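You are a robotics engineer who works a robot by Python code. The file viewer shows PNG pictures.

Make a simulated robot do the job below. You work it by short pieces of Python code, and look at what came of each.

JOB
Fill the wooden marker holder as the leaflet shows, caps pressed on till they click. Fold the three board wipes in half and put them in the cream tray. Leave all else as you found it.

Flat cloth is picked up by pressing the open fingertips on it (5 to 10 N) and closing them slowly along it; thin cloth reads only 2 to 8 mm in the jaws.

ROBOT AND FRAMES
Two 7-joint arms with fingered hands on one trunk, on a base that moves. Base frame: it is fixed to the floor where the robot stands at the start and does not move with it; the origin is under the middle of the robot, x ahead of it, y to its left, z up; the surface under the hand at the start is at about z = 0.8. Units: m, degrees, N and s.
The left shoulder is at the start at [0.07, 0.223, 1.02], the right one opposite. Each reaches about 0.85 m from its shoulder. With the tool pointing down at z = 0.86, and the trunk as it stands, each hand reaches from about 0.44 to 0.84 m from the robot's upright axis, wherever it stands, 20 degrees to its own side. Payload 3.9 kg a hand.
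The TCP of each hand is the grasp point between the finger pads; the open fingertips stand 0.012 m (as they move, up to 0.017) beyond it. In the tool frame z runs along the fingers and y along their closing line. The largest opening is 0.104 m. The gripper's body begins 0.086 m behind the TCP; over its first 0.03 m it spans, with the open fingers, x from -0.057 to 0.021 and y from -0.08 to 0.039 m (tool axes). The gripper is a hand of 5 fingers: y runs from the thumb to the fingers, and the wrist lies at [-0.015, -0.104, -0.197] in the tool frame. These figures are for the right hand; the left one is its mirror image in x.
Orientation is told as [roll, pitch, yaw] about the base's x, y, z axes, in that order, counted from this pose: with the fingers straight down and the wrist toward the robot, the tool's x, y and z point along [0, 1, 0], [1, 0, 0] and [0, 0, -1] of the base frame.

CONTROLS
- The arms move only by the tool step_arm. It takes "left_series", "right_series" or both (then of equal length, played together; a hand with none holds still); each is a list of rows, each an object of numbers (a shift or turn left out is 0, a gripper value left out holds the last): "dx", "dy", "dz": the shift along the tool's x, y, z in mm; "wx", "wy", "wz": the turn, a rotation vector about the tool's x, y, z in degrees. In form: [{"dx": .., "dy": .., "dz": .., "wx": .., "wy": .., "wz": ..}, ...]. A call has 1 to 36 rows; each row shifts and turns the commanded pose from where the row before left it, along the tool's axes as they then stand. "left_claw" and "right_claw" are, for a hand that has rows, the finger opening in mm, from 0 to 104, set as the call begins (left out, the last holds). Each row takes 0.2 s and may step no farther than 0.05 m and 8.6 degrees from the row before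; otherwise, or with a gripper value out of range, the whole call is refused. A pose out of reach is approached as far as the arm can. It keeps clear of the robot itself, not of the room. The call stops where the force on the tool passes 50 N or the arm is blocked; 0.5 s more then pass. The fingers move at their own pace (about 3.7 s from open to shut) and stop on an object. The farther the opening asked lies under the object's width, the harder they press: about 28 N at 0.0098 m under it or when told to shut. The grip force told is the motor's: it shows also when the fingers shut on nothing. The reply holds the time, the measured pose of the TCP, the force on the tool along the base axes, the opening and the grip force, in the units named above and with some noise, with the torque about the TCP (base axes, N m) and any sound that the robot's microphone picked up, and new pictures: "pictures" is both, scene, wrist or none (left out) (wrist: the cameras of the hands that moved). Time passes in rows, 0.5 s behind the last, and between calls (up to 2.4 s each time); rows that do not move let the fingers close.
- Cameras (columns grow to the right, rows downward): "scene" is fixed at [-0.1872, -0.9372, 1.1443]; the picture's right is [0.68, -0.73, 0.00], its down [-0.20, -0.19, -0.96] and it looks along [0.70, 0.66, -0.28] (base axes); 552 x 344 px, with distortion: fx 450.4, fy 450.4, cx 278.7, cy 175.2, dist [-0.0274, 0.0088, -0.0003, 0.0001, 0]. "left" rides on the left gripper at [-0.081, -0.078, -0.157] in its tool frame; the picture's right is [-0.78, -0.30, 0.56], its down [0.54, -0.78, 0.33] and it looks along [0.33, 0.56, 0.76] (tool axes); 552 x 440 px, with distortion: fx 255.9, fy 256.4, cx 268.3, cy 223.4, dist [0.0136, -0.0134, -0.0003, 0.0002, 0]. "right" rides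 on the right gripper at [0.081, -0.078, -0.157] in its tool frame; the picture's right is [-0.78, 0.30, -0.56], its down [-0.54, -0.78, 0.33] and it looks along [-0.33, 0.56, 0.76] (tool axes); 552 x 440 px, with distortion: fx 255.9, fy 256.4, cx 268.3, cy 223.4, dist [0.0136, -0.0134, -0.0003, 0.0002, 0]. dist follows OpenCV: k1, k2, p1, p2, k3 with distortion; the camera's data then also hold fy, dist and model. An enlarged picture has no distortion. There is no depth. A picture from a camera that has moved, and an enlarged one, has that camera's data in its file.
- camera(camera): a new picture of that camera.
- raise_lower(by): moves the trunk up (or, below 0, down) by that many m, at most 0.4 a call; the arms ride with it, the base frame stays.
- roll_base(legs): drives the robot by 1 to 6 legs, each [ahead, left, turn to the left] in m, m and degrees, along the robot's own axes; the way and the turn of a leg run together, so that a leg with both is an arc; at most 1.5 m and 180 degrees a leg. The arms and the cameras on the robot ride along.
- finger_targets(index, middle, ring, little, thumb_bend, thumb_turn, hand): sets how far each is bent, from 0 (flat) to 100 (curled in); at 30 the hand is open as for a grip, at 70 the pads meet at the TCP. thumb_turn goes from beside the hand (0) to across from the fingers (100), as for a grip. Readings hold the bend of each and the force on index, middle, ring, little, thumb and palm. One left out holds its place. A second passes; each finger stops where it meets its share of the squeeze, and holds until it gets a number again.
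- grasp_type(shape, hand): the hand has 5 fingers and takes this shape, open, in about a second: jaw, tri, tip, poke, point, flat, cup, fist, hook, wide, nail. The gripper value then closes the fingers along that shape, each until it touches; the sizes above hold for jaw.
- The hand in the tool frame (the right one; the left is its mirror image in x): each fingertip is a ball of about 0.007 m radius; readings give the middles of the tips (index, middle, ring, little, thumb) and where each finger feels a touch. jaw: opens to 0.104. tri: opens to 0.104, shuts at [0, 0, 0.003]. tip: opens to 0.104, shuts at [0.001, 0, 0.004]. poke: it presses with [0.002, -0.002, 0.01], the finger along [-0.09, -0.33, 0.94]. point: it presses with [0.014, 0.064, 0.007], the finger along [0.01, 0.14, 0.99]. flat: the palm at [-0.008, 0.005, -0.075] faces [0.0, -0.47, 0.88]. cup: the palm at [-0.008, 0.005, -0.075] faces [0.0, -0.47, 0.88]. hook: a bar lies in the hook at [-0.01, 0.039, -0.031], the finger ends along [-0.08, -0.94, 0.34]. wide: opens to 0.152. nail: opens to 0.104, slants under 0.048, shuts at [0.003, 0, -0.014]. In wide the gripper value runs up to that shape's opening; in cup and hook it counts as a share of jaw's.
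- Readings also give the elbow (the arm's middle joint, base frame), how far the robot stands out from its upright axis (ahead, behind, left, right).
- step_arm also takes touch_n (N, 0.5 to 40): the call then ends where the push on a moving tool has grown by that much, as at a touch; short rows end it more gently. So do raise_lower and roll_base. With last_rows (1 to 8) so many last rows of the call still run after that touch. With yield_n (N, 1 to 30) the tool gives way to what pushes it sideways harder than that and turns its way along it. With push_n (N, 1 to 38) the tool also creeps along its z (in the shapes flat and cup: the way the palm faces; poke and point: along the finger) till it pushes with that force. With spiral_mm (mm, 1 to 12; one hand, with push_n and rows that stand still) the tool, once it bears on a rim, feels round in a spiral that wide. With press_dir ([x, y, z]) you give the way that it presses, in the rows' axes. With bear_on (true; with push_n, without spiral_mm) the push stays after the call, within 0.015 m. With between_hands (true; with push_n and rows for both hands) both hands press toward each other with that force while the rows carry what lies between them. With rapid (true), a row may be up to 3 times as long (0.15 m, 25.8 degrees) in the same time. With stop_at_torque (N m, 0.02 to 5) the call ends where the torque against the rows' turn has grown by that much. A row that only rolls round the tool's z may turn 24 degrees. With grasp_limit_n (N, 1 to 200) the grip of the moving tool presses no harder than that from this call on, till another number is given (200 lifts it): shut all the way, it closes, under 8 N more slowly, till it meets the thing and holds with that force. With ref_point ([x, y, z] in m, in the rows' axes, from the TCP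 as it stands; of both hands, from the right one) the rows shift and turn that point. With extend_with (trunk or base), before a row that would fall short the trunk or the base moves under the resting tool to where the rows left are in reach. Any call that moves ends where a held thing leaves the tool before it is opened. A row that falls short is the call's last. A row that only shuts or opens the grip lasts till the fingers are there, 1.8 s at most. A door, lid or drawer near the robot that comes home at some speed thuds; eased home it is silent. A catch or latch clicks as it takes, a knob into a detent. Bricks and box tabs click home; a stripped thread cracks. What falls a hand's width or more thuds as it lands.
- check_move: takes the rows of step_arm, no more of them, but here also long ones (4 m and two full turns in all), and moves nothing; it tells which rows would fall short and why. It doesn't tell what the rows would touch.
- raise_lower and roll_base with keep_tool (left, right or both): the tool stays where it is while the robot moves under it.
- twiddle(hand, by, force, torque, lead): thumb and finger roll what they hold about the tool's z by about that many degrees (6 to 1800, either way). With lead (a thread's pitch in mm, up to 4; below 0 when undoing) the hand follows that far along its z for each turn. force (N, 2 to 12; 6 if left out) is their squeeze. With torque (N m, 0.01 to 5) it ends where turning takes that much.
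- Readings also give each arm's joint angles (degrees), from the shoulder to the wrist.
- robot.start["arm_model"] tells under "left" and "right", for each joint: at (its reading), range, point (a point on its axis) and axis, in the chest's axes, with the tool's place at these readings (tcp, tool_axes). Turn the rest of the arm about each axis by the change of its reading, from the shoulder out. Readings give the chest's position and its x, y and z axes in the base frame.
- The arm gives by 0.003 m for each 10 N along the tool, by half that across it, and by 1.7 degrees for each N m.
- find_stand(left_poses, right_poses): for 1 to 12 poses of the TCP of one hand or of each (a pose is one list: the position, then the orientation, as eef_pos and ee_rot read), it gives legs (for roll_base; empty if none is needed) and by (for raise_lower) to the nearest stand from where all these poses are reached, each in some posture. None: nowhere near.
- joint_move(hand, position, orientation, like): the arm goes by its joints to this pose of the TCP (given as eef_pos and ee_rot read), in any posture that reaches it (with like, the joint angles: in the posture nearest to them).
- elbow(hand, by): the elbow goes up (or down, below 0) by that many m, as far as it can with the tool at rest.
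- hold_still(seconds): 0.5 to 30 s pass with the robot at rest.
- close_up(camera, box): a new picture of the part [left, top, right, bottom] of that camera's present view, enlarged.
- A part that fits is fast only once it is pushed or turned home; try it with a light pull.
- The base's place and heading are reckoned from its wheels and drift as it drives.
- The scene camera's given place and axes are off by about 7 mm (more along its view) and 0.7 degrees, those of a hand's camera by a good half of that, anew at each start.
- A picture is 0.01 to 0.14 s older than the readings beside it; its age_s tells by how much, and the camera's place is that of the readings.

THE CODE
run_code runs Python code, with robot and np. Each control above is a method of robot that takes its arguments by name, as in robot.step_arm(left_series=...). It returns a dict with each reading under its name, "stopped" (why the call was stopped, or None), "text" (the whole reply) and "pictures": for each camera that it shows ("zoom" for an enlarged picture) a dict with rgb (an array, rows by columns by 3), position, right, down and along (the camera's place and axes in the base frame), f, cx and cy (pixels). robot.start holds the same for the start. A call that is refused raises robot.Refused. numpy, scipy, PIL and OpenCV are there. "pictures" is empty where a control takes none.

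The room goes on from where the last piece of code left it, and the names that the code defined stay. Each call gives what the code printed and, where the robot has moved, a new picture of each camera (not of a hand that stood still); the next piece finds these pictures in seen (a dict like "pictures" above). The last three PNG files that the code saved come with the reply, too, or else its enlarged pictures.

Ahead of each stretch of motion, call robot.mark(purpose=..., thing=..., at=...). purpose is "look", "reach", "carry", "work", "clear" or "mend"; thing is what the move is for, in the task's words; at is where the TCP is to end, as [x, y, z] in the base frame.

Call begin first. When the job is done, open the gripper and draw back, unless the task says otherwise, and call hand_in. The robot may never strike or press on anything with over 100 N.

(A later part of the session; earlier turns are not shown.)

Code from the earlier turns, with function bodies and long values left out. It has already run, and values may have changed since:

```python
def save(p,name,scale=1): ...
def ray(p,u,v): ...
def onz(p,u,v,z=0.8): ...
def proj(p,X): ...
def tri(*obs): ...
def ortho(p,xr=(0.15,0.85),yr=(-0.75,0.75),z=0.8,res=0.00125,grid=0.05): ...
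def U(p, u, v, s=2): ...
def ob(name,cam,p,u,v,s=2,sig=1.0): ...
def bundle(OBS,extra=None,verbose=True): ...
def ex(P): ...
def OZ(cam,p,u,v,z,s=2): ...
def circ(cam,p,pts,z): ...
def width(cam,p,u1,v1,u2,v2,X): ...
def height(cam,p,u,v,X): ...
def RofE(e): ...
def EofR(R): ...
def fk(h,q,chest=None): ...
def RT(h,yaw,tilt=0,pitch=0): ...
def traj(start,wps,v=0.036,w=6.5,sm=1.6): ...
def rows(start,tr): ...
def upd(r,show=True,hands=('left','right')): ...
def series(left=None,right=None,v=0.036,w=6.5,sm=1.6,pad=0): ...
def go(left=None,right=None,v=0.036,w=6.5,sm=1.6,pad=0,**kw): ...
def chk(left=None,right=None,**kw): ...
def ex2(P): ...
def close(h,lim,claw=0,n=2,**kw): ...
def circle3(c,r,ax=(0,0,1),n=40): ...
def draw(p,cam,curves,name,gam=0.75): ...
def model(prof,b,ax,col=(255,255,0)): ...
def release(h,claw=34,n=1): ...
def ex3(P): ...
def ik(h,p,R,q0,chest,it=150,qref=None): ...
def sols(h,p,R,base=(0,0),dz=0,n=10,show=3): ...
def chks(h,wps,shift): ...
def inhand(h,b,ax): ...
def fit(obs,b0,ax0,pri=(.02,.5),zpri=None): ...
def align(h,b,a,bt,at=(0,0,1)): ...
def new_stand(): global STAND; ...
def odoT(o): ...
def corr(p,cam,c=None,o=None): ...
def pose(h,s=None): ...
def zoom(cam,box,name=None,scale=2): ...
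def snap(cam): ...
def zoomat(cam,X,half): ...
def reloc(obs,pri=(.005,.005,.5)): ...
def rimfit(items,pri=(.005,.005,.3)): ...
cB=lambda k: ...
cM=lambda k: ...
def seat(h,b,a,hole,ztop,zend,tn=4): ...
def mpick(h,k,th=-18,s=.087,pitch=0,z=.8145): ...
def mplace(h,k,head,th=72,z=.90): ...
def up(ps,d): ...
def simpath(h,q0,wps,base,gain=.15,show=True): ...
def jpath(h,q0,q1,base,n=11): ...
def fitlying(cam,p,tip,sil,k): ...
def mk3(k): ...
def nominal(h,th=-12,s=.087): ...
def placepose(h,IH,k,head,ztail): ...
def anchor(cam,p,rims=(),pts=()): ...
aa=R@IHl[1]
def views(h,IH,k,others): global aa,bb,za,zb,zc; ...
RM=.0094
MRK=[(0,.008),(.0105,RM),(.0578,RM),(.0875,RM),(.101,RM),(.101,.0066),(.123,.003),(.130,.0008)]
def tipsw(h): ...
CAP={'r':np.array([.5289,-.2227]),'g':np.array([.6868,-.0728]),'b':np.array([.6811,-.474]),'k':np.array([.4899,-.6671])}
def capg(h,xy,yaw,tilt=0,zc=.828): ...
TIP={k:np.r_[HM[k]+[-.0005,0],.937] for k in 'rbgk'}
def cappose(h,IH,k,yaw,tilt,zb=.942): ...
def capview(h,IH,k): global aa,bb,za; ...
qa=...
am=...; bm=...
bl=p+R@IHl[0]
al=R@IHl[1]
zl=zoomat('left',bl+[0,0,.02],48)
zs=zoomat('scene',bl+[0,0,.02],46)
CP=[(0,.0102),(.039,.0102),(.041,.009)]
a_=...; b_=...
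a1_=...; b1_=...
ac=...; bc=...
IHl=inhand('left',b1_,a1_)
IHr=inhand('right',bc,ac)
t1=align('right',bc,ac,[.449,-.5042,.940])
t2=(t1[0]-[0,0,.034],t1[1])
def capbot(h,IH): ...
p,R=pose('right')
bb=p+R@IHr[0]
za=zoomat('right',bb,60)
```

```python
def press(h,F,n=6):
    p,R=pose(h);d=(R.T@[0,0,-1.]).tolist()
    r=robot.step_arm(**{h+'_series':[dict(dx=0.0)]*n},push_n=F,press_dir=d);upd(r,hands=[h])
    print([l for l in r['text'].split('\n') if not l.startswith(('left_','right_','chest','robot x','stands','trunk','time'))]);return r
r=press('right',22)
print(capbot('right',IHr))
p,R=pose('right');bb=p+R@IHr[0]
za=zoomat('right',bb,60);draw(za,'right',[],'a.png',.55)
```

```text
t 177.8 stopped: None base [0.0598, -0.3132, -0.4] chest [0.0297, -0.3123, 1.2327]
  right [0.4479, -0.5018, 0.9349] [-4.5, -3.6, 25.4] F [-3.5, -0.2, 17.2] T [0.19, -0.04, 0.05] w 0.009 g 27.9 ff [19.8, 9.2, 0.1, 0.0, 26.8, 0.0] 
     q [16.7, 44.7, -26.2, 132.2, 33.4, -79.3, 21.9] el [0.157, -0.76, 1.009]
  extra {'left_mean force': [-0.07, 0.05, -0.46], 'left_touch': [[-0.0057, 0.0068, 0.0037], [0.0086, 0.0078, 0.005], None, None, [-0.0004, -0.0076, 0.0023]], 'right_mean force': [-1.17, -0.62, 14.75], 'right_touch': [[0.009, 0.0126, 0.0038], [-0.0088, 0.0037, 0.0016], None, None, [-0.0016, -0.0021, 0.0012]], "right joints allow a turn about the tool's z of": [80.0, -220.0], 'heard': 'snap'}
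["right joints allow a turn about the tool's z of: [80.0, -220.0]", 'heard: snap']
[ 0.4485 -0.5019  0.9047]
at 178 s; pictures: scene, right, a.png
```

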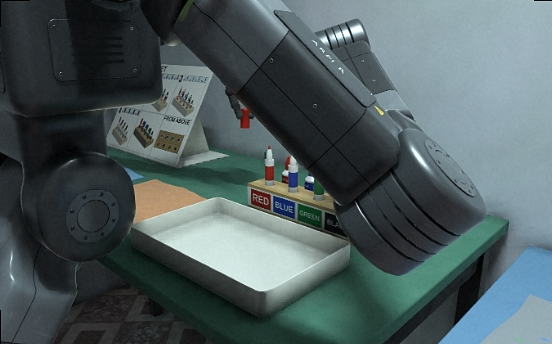

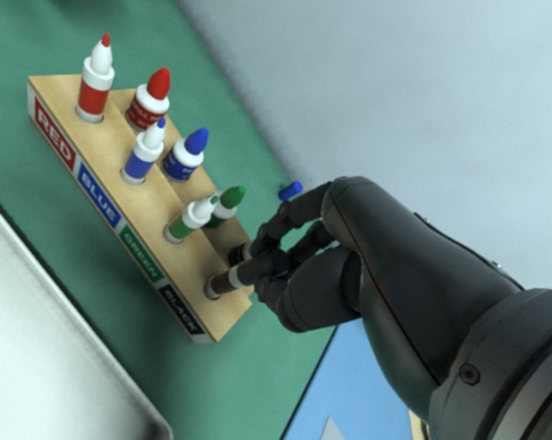

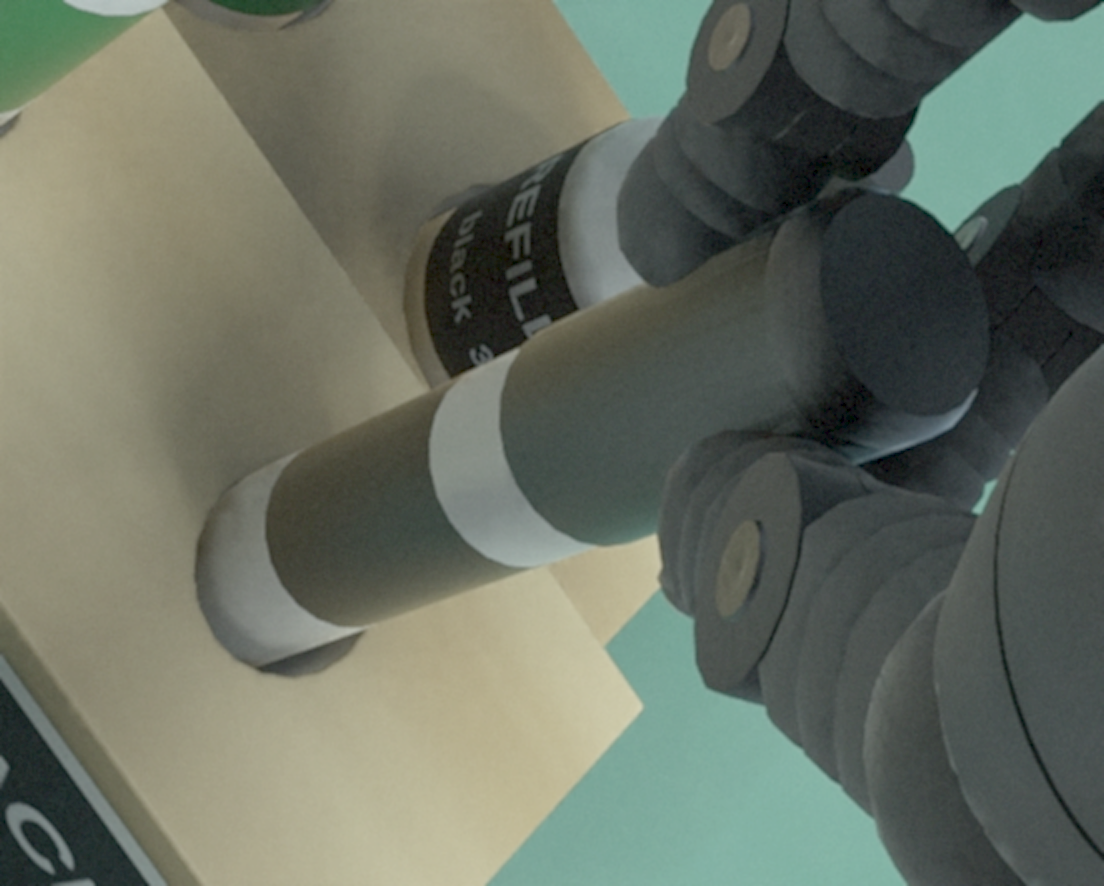

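```python
def pull(h,IH,d=.012):
    p,R=pose(h);z0=p[2]
    go(**{h:[(p+[0,0,d],R,.006)]},sm=1)
    print('rose',pose(h)[0][2]-z0)
    p,R=pose(h);bb=p+R@IH[0]
    za=zoomat(h,bb,60);draw(za,h,[],'a.png',.55)
pull('right',IHr)
```

```text
t 178.9 stopped: None base [0.0599, -0.3132, -0.4] chest [0.0319, -0.3129, 1.2327]
  right [0.4484, -0.5029, 0.9372] [-4.6, -2.8, 25.1] F [-0.8, 0.7, -0.4] T [0.15, 0.05, 0.04] w 0.0075 g 22.6 ff [17.0, 6.4, 0.0, 0.1, 18.6, 0.0] 
     q [17.6, 44.5, -26.3, 132.5, 33.8, -81.1, 22.3] el [0.161, -0.759, 1.009]
  extra {'left_touch': [[-0.0058, 0.0066, 0.0023], [0.0075, 0.0078, 0.0042], None, None, [0.0002, -0.0086, 0.0024]], 'right_touch': [[0.0088, 0.0146, 0.0041], [-0.008, 0.0065, 0.0003], None, None, [-0.0016, -0.0004, 0.0005]], "right joints allow a turn about the tool's z of": [80.0, -220.0]}
rose 0.0023000000000000798
at 180 s; pictures: scene, a.png
```

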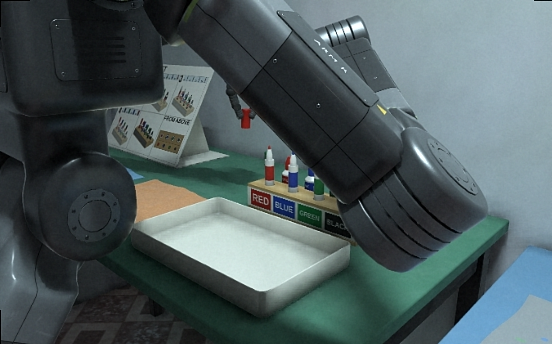

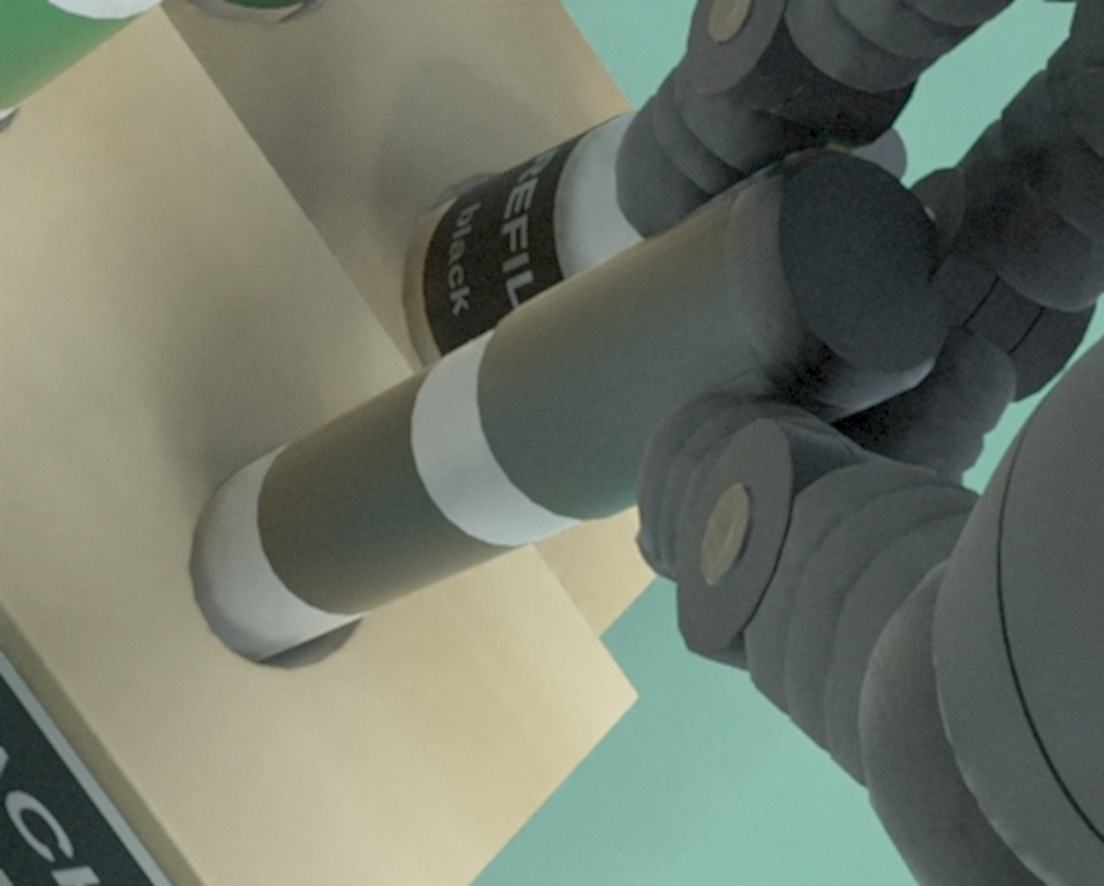

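```python
robot.mark(purpose="clear",thing="black cap",at=[.448,-.503,.985])
release('right',38)
pl,Rl_=pose('left');pr,Rr_=pose('right')
cb=capg('right',CAP['b'],88,-22)
tr=cappose('left',IHl,'r',-15,0,.943);tr=up(tr,[-.002,0,0])
wpR=[(pr+[0,0,.05],Rr_,.022),([.60,-.49,.99],RT('right',70,-15)),(cb[0]+[-.012,0,.10],cb[1]),(cb[0]+[-.004,0,.048],cb[1],.022)]
wpL=[(pl+[0,0,.001],Rl_,.0003),(tr[0]+[0,.006,.014],tr[1],.02),(*tr,.012)]
r=chk(left=wpL,right=wpR,w=7)
if 'every row is in reach' in r:
    robot.mark(purpose="carry",thing="red cap (right hand reaches for the blue cap)",at=tr[0].tolist())
    go(left=wpL,right=wpR,w=7,right_claw=36)
    capview('left',IHl,'r')
    zr=zoomat('right',np.r_[CAP['b'],.83],60);draw(zr,'right',model(CP,np.r_[CAP['b'],.8],[0,0,1]),'b.png')
    zs=zoomat('scene',[.449,-.35,.92],50);draw(zs,'scene',model(CP,bb,aa),'c.png')
```

```text
t 182.1 stopped: None base [0.0599, -0.3132, -0.4] chest [0.0321, -0.3131, 1.2327]
  right [0.4487, -0.5043, 0.9365] [-4.8, -2.7, 25.0] F [0.3, -0.1, 0.0] T [0.03, 0.05, 0.03] w 0.0378 g 0.1 ff [0.1, 0.0, 0.0, 0.0, 0.0, 0.0] 
     q [17.5, 44.7, -26.4, 132.5, 33.6, -81.1, 22.2] el [0.16, -0.759, 1.01]
  extra {'left_mean force': [-0.23, 0.1, -0.4], 'left_touch': [[-0.0066, 0.0075, 0.0026], [0.008, 0.0075, 0.0046], None, None, [0.0005, -0.0083, 0.0027]], 'right_mean force': [-0.12, -0.06, 0.01], "right joints allow a turn about the tool's z of": [80.0, -220.0]}
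rows 16
every row is in reach
left fingertips at the last pose, as now bent (base frame): [[0.455, -0.324, 0.971], [0.461, -0.304, 0.97], [0.448, -0.287, 1.039], [0.45, -0.275, 1.044], [0.435, -0.309, 0.971]]
right fingertips at the last pose, as now bent (base frame): [[0.672, -0.443, 0.873], [0.687, -0.444, 0.88], [0.679, -0.477, 0.942], [0.687, -0.479, 0.951], [0.678, -0.497, 0.877]]
t 186.3 stopped: None base [0.0599, -0.3132, -0.4] chest [0.0337, -0.3134, 1.2321]
  left [0.4486, -0.3122, 0.9733] [0.3, -2.1, -14.9] F [-0.3, 0.0, -0.5] T [-0.01, -0.07, -0.01] w 0.0096 g 19.4 ff [13.1, 15.8, 0.1, 0.0, 16.7, 0.0] 
     q [62.3, 23.4, -75.4, 123.9, 30.8, -96.0, 71.4] el [0.345, 0.024, 1.091]
  right [0.6781, -0.4703, 0.8804] [-22.0, 0.0, 88.1] F [0.3, -0.5, 0.0] T [0.08, 0.04, 0.03] w 0.0378 g 0.0 ff [0.1, 0.0, 0.1, 0.0, 0.0, 0.0] 
     q [51.6, 23.0, -38.4, 60.1, 73.4, -66.3, -82.7] el [0.321, -0.652, 1.052]
  extra {'left_touch': [[-0.0065, 0.0064, 0.0043], [0.0078, 0.0085, 0.0051], None, None, [-0.0001, -0.008, 0.0013]], "left joints allow a turn about the tool's z of": [240.0, -90.0], "right joints allow a turn about the tool's z of": [120.0, -50.0]}
at 186 s; pictures: scene, right, left, a.png, b.png, c.png
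```

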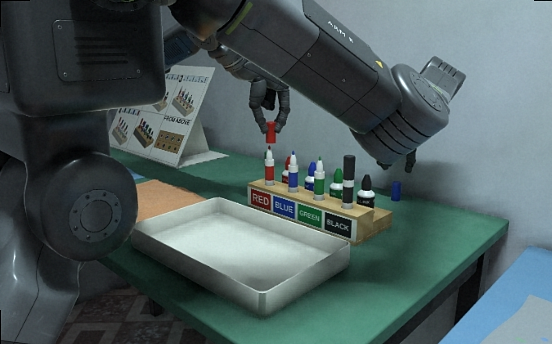

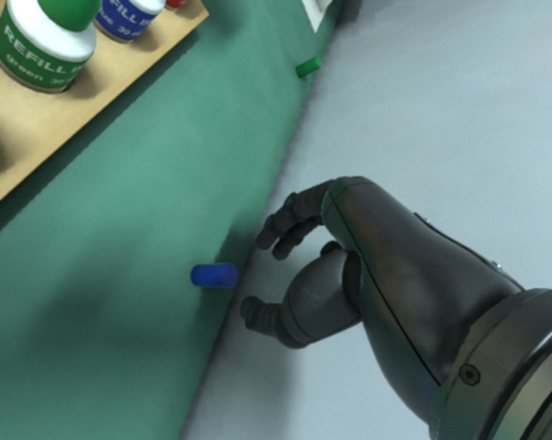

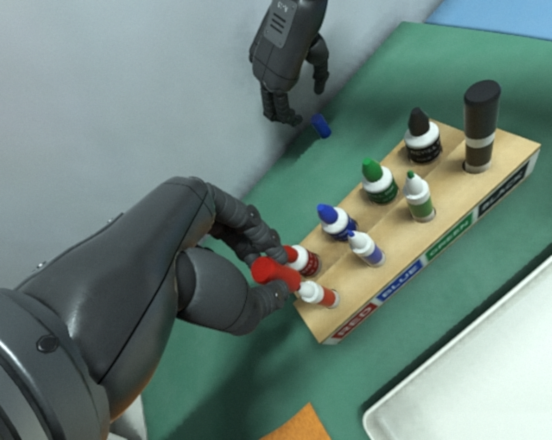

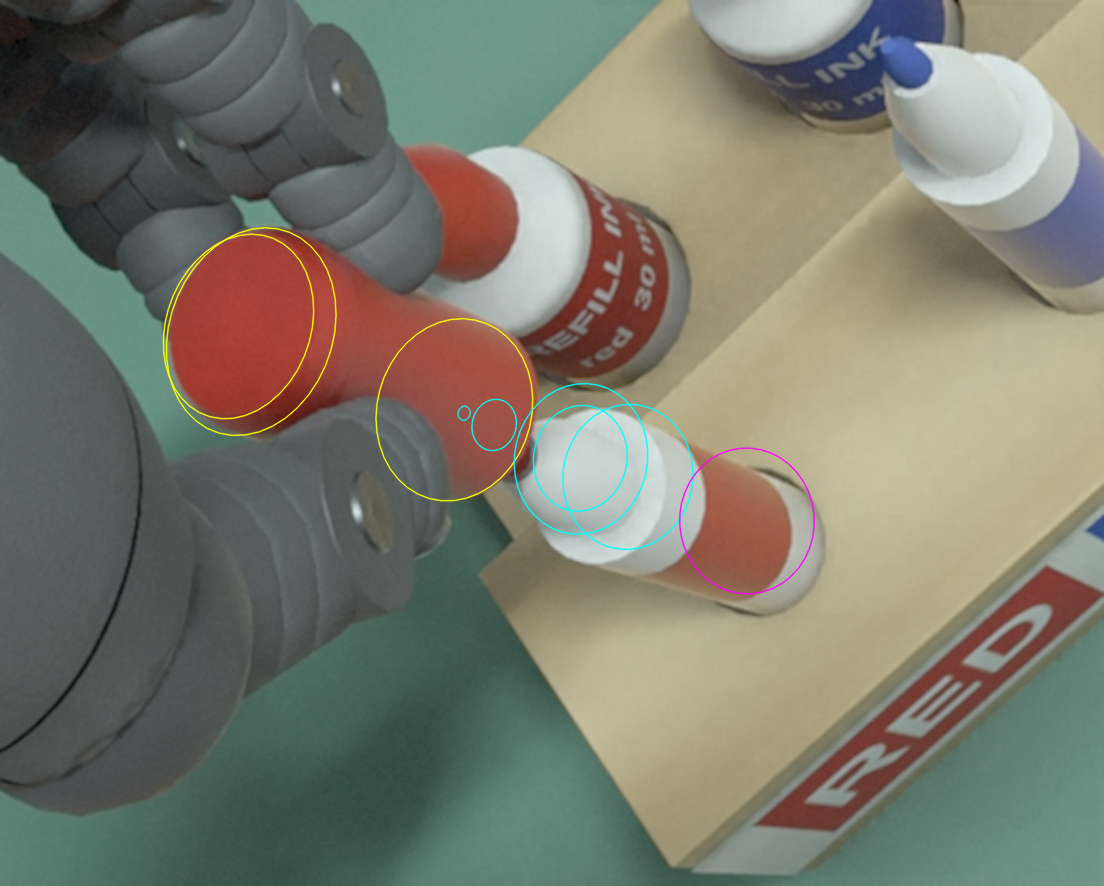

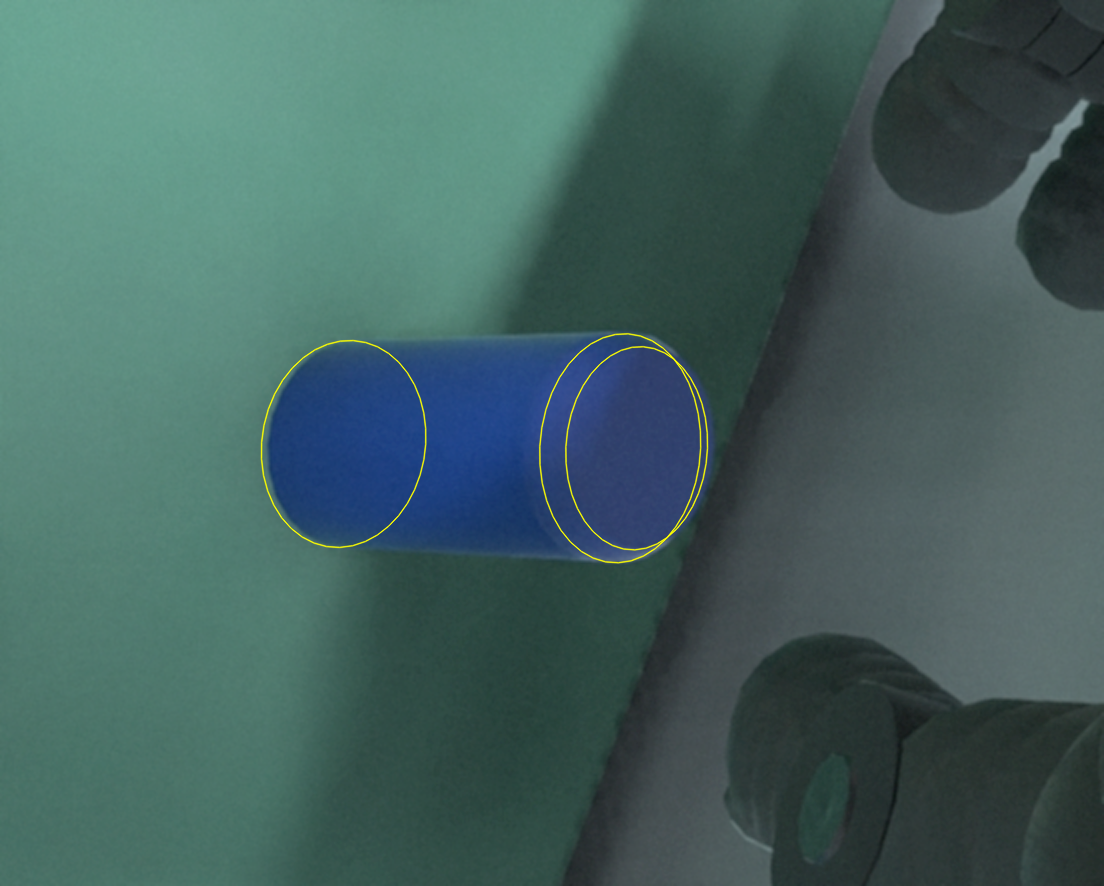

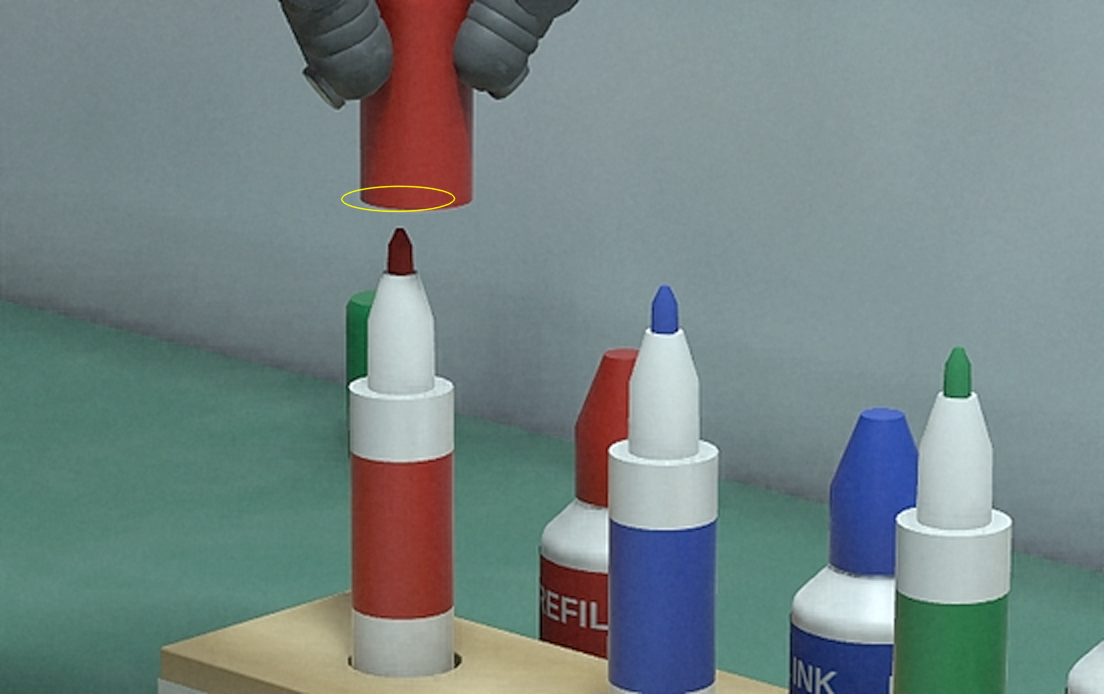

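```python
qa=anchor('left',za,[(cM('r'),.0105,[(765,468),(808,492),(826,545),(805,597),(762,615),(722,603)])])
qs=anchor('scene',zs,[(cM('r'),.0105,[(348,662),(462,661),(405,678)])])
bc,ac=fit([('cir',None,qa,0,.0102,[(510,335),(537,392),(515,465),(470,493)]),('sil',None,qa,.0102,[(430,298)]),('cir',None,qa,.041,.009,[(167,345),(200,258),(262,233),(315,315),(225,418)]),
  ('sil',None,qs,.0102,[(361,120),(473,120),(360,198),(473,198)]),('cir',None,qs,0,.0102,[(417,208)])],bb+[.003,0,0],aa)
bm,am=fit([('cir',None,qa,.0875,RM,[(705,500),(690,452),(670,562)]),('cir',None,qa,.100,RM,[(667,485),(600,563),(610,408)]),('pt',None,qs,.1295,[(400,228)]),('sil',None,qs,RM,[(350,400),(454,400),(352,610),(453,610)])],TIP['r']-[0,0,.1295],[0,0,1],pri=(.002,.03))
print('cap',bc,'shoulder',bm+am*.1)
def capon(h,bc,ac,bm,am,F=20):
    IH=inhand(h,bc,ac);sh=bm+am*.105
    t1=align(h,bc,ac,[sh[0],sh[1],.940]);t2=(t1[0]-[0,0,.034],t1[1])
    r=go(**{h:[(*t1,.003),(*t2,.005)]},sm=1,touch_n=4);cbz=capbot(h,IH);print('cap bottom',cbz)
    if cbz[2]<.9135:
        r=press(h,F);print('cap bottom',capbot(h,IH))
    p,R=pose(h);za=zoomat(h,p+R@IH[0],60);draw(za,h,[],'a.png',.6)
    return r,IH
robot.mark(purpose="work",thing="red cap pressed on",at=[.449,-.312,.938])
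r,IHl=capon('left',bc,ac,bm,am)
zs=zoomat('scene',[.449,-.40,.91],60);draw(zs,'scene',[],'c.png')
```

```text
left anchor shift mm [ 3.4 -0.6  0.1] res [ 0.  -0.1 -0.1  0.1 -0.  -0. ]
scene anchor shift mm [ 0.4  0.3 -0.1] res [ 0.2  0.1 -0.1]
fit base [ 0.4501 -0.3146  0.9429] axis [-0.0045  0.0113  0.9999] tilt 0.7 res(mm) [-0.4  0.   0.2 -0.  -0.7 -0.1 -0.  -0.  -0.1  0.1 -0.5  0.3 -0.   0.1 -0.2]
fit base [ 0.4487 -0.3116  0.8077] axis [-0.0069 -0.0086  0.9999] tilt 0.6 res(mm) [-0.1 -0.1 -0.2  0.2  0.4  0.   0.  -0.   0.  -0.   0.3  0.  -0.1]
cap [ 0.4501 -0.3146  0.9429] shoulder [ 0.448  -0.3124  0.9077]
t 189.1 stopped: stopped in row 10 (left hand): the force on the tool changed by as much as was asked; the commanded pose now lies on the row's line, as far along as the tool got base [0.0599, -0.3132, -0.4] chest [0.0336, -0.3134, 1.2321]
  left [0.4467, -0.3107, 0.9397] [0.6, -1.6, -14.9] F [-0.1, 0.1, 1.0] T [0.01, -0.07, 0.0] w 0.0093 g 25.2 ff [22.1, 25.5, 0.1, 0.0, 22.5, 0.0] 
     q [58.9, 24.1, -78.1, 122.3, 26.5, -92.8, 71.4] el [0.334, 0.027, 1.075]
  extra {'left_touch': [[-0.0061, 0.0064, 0.0038], [0.0042, 0.0081, 0.0057], None, None, [0.0021, -0.0104, 0.0012]], "left joints allow a turn about the tool's z of": [240.0, -30.0], 'stopped in row 10 (left hand)': "the force on the tool changed by as much as was asked; the commanded pose now lies on the row's line, as far along as the tool got"}
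cap bottom [ 0.448  -0.3128  0.9093]
t 190.6 stopped: None base [0.0599, -0.3132, -0.4] chest [0.0319, -0.313, 1.2322]
  left [0.4478, -0.3114, 0.9354] [0.5, -2.5, -14.9] F [-0.5, 2.0, 18.7] T [-0.03, -0.16, 0.01] w 0.0117 g 28.0 ff [15.4, 16.5, 0.0, 0.0, 28.7, 0.0] 
     q [58.1, 24.3, -78.5, 122.0, 24.9, -91.7, 71.4] el [0.332, 0.028, 1.072]
  extra {'left_mean force': [0.17, 0.55, 13.27], 'left_touch': [[-0.0073, 0.0085, 0.0027], [0.0079, 0.0059, 0.0063], None, None, [-0.005, -0.0077, 0.0017]], 'right_mean force': [0.32, -0.53, 0.01], "left joints allow a turn about the tool's z of": [240.0, -30.0], 'heard': 'snap'}
["left joints allow a turn about the tool's z of: [240.0, -30.0]", 'heard: snap']
cap bottom [ 0.4496 -0.3137  0.905 ]
at 191 s; pictures: scene, left, a.png, c.png
```

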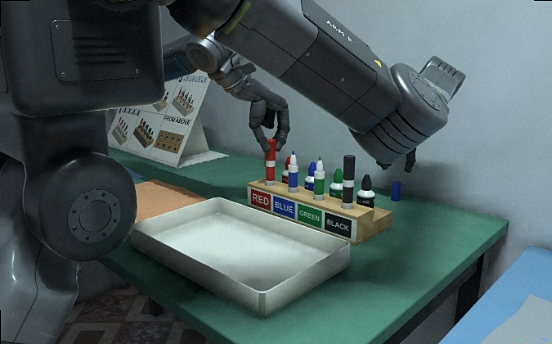

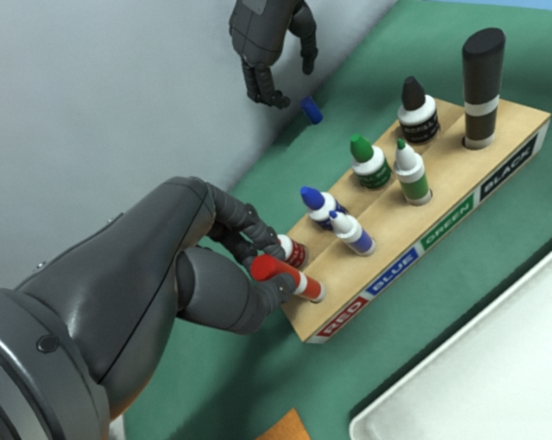

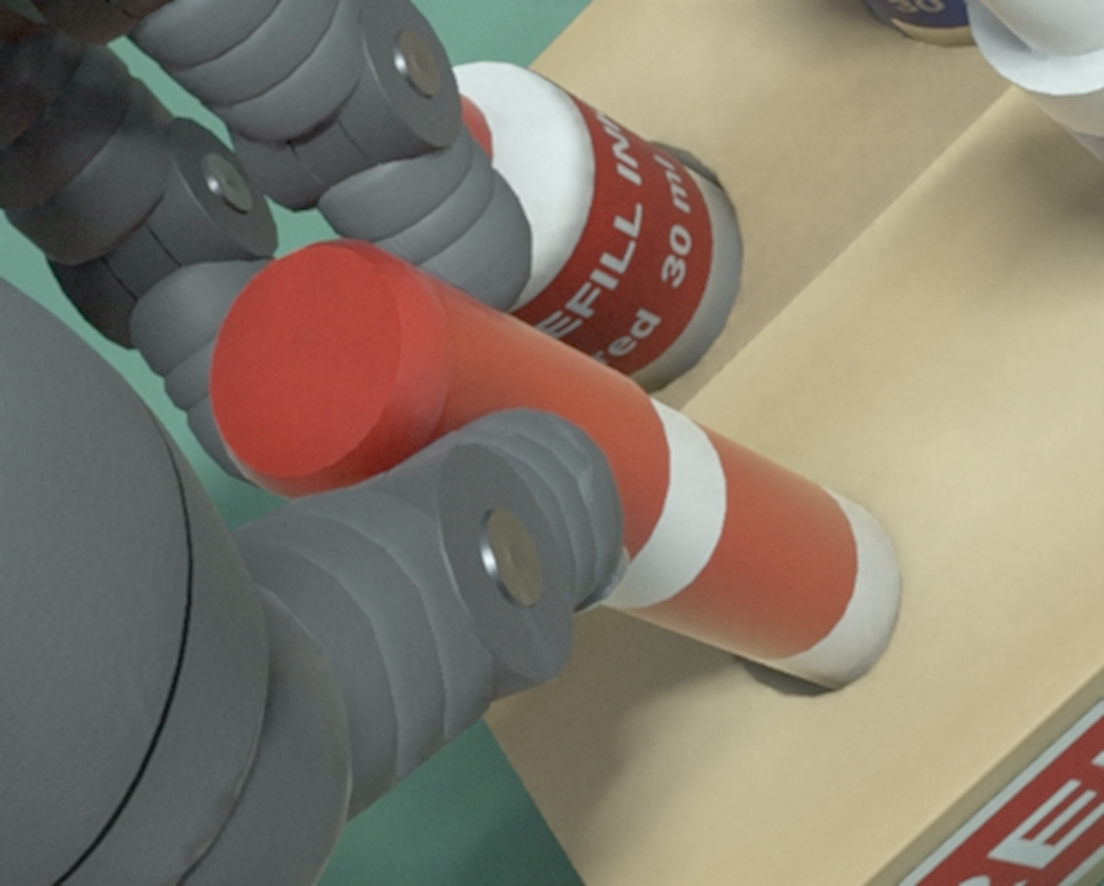

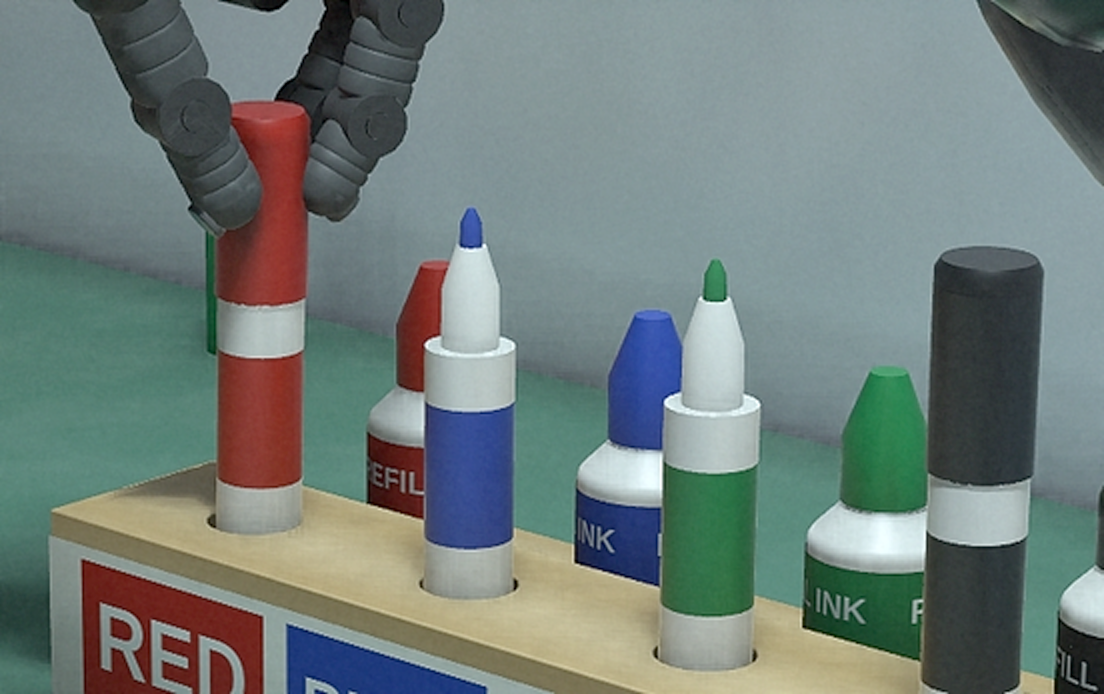

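```python
def letgo(h,claw=38,d=.009):
    p,R=pose(h);S=rows((p,R),[(p+[0,0,d*.6],R),(p+[0,0,d],R)])+[dict(dx=0.0)]*2
    return upd(robot.step_arm(**{h+'_series':S,h+'_claw':claw}),hands=[h])
robot.mark(purpose="clear",thing="red cap",at=[.448,-.312,.985])
letgo('left')
capR=OZ('right',zr,640,448,.841)[:2];print(capR,circ('right',zr,[(290,372),(267,450),(290,525),(335,548)],.8))
cb=capg('right',capR,88,-22);cg=capg('left',CAP['g'],70,18)
pl,Rl_=pose('left')
wpL=[(pl+[0,0,.05],Rl_,.022),([.60,-.15,.97],RT('left',50,14)),(cg[0]+[-.014,-.004,.085],cg[1]),(cg[0]+[-.005,0,.048],cg[1],.022)]
wpR=[(cb[0]+[0,0,.025],cb[1],.008),(*cb,.006)]
r=chk(left=wpL,right=wpR,w=7)
if 'every row is in reach' in r:
    robot.mark(purpose="reach",thing="blue and green caps",at=cb[0].tolist())
    go(left=wpL,right=wpR,w=7,left_claw=34)
    zl=zoomat('left',np.r_[CAP['g'],.83],60);draw(zl,'left',model(CP,np.r_[CAP['g'],.8],[0,0,1]),'b.png')
```

```text
t 191.9 stopped: None base [0.0599, -0.3132, -0.4] chest [0.0336, -0.3134, 1.2321]
  left [0.4458, -0.3112, 0.9337] [0.6, -1.6, -14.9] F [-0.4, 0.0, -0.3] T [-0.01, -0.06, -0.01] w 0.0366 g 0.1 ff [0.1, 0.0, 0.1, 0.0, 0.0, 0.0] 
     q [58.0, 24.1, -78.4, 122.1, 25.5, -92.3, 71.4] el [0.331, 0.027, 1.071]
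  extra {'left_mean force': [-0.34, 0.14, 0.27], 'right_mean force': [0.3, -0.42, 0.24], "left joints allow a turn about the tool's z of": [240.0, -30.0]}
[ 0.6813 -0.474 ] (array([ 0.6819, -0.4734]), np.float64(0.02122282103631475))
rows 19
every row is in reach
left fingertips at the last pose, as now bent (base frame): [[0.7, -0.047, 0.88], [0.683, -0.041, 0.875], [0.64, -0.06, 0.929], [0.628, -0.058, 0.931], [0.674, -0.094, 0.878]]
right fingertips at the last pose, as now bent (base frame): [[0.675, -0.445, 0.825], [0.691, -0.445, 0.83], [0.683, -0.477, 0.892], [0.691, -0.479, 0.902], [0.682, -0.496, 0.828]]
t 196.7 stopped: None base [0.0599, -0.3132, -0.4] chest [0.0343, -0.3128, 1.2323]
  left [0.6816, -0.068, 0.8806] [-17.9, -0.1, 70.0] F [-1.0, 0.3, 0.2] T [-0.03, -0.09, -0.08] w 0.0345 g 0.1 ff [0.0, 0.0, 0.0, 0.0, 0.0, 0.1] 
     q [54.3, 24.3, -57.7, 72.5, 13.9, -89.3, 112.7] el [0.323, 0.031, 1.061]
  right [0.6815, -0.4698, 0.8313] [-21.9, 0.0, 88.1] F [0.4, -0.5, 0.1] T [0.07, 0.06, 0.04] w 0.0378 g 0.0 ff [0.0, 0.1, 0.0, 0.1, 0.0, 0.0] 
     q [49.9, 19.9, -38.1, 51.9, 73.9, -62.1, -90.0] el [0.32, -0.635, 1.041]
  extra {"left joints allow a turn about the tool's z of": [90.0, -60.0], "right joints allow a turn about the tool's z of": [100.0, -30.0]}
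at 197 s; pictures: scene, right, left, b.png
```

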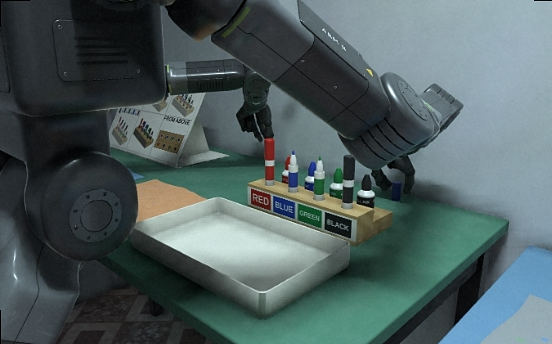

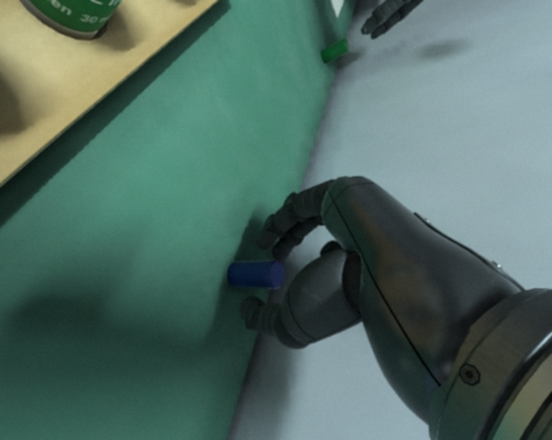

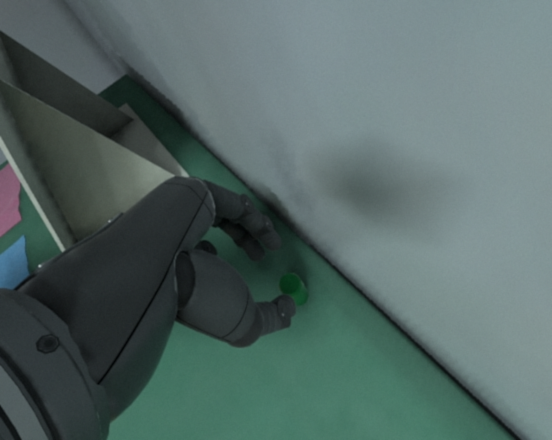

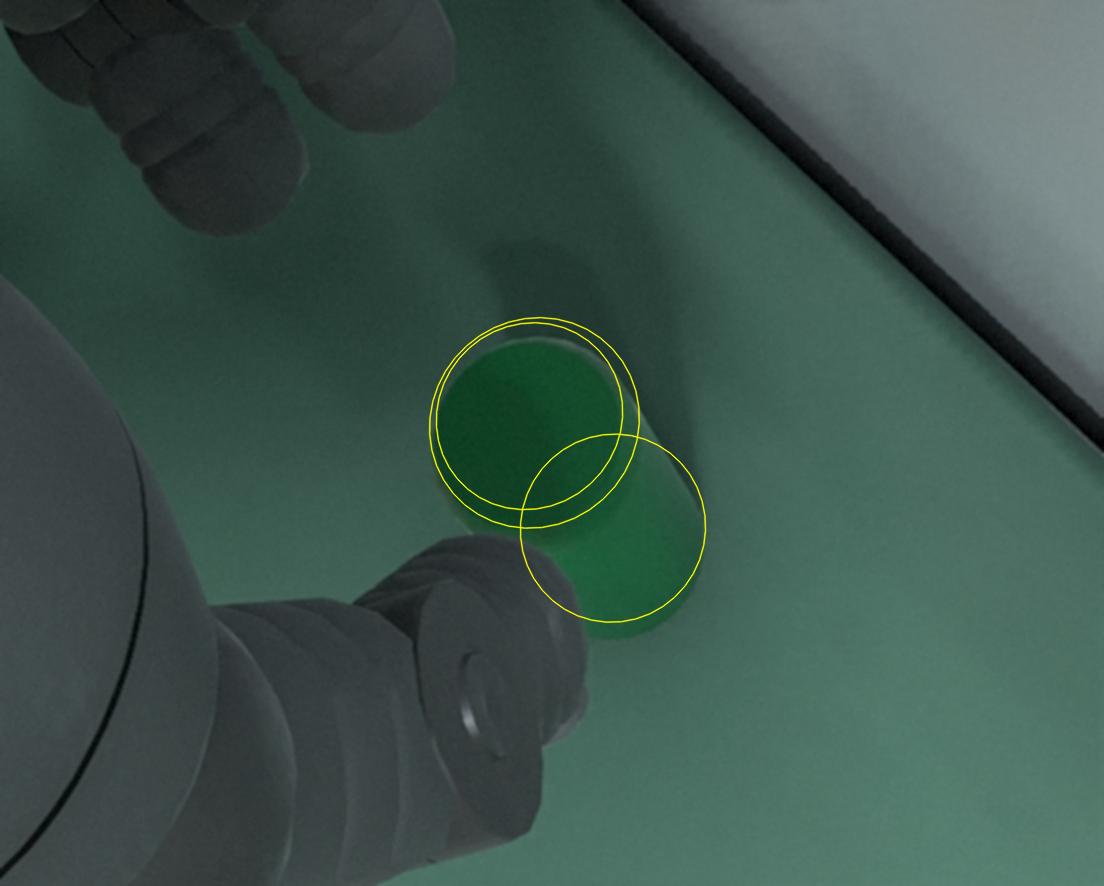

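```python
capL=OZ('left',zl,529,435,.841)[:2];print(capL)
cg=capg('left',capL,70,18)
go(left=[(cg[0]+[0,0,.025],cg[1],.014),(*cg,.012)],sm=1.2)
r=upd(robot.step_arm(left_series=[dict(dx=0.0)],right_series=[dict(dx=0.0)],left_claw=0,right_claw=0,grasp_limit_n=20))
IHr=inhand('right',np.r_[capR,.801],[0,0,1]);IHl=inhand('left',np.r_[capL,.801],[0,0,1]);print(IHr,IHl)
for h,IH,n in(('left',IHl,'a.png'),('right',IHr,'b.png')):
    p,R=pose(h);zz=zoomat(h,p+R@IH[0]+[0,0,.02],50);draw(zz,h,model(CP,p+R@IH[0],R@IH[1]),n,.55)
```

```text
[ 0.6856 -0.0744]
t 198.3 stopped: None base [0.0599, -0.3132, -0.4] chest [0.0343, -0.3129, 1.2323]
  left [0.6852, -0.0712, 0.8319] [-18.2, 0.1, 70.5] F [-0.8, 0.2, -0.1] T [-0.01, -0.09, -0.07] w 0.0345 g 0.0 ff [0.0, 0.1, 0.2, 0.1, 0.0, 0.0] 
     q [51.5, 21.1, -58.3, 65.1, 10.9, -82.7, 114.9] el [0.319, 0.014, 1.045]
  extra {"left joints allow a turn about the tool's z of": [160.0, -50.0]}
t 200.6 stopped: None base [0.0599, -0.3132, -0.4] chest [0.0342, -0.3129, 1.2323]
  left [0.6851, -0.0712, 0.832] [-18.2, 0.1, 70.5] F [-0.9, 0.2, 0.0] T [-0.02, -0.09, -0.07] w 0.0084 g 20.2 ff [10.0, 10.7, 0.1, 0.0, 19.0, 0.0] 
     q [51.5, 21.2, -58.3, 65.1, 10.9, -82.7, 115.0] el [0.319, 0.014, 1.045]
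  right [0.6815, -0.4699, 0.8314] [-21.9, 0.0, 88.1] F [0.4, -0.6, 0.5] T [0.06, 0.07, 0.04] w 0.0114 g 14.0 ff [8.4, 6.3, 0.0, 0.0, 13.5, 0.1] 
     q [49.9, 19.9, -38.1, 51.9, 73.9, -62.1, -90.0] el [0.32, -0.635, 1.041]
  extra {'left_mean force': [-0.81, 0.22, 0.04], 'left_touch': [[-0.0084, 0.0074, 0.0034], [0.0036, 0.0064, 0.0085], None, None, [-0.0011, -0.01, 0.0039]], 'right_mean force': [0.38, -0.46, 0.38], 'right_touch': [[0.0079, 0.0083, 0.0046], [-0.006, 0.0075, 0.002], None, None, [0.0023, -0.0097, 0.0024]], "left joints allow a turn about the tool's z of": [160.0, -50.0], "right joints allow a turn about the tool's z of": [100.0, -30.0]}
(array([ 0.0101, -0.0007,  0.0287]), array([-0.373 ,  0.    , -0.9278])) (array([0.0089, 0.0005, 0.0297]), array([-0.3123, -0.0017, -0.95  ]))
at 201 s; pictures: scene, right, left, a.png, b.png
```

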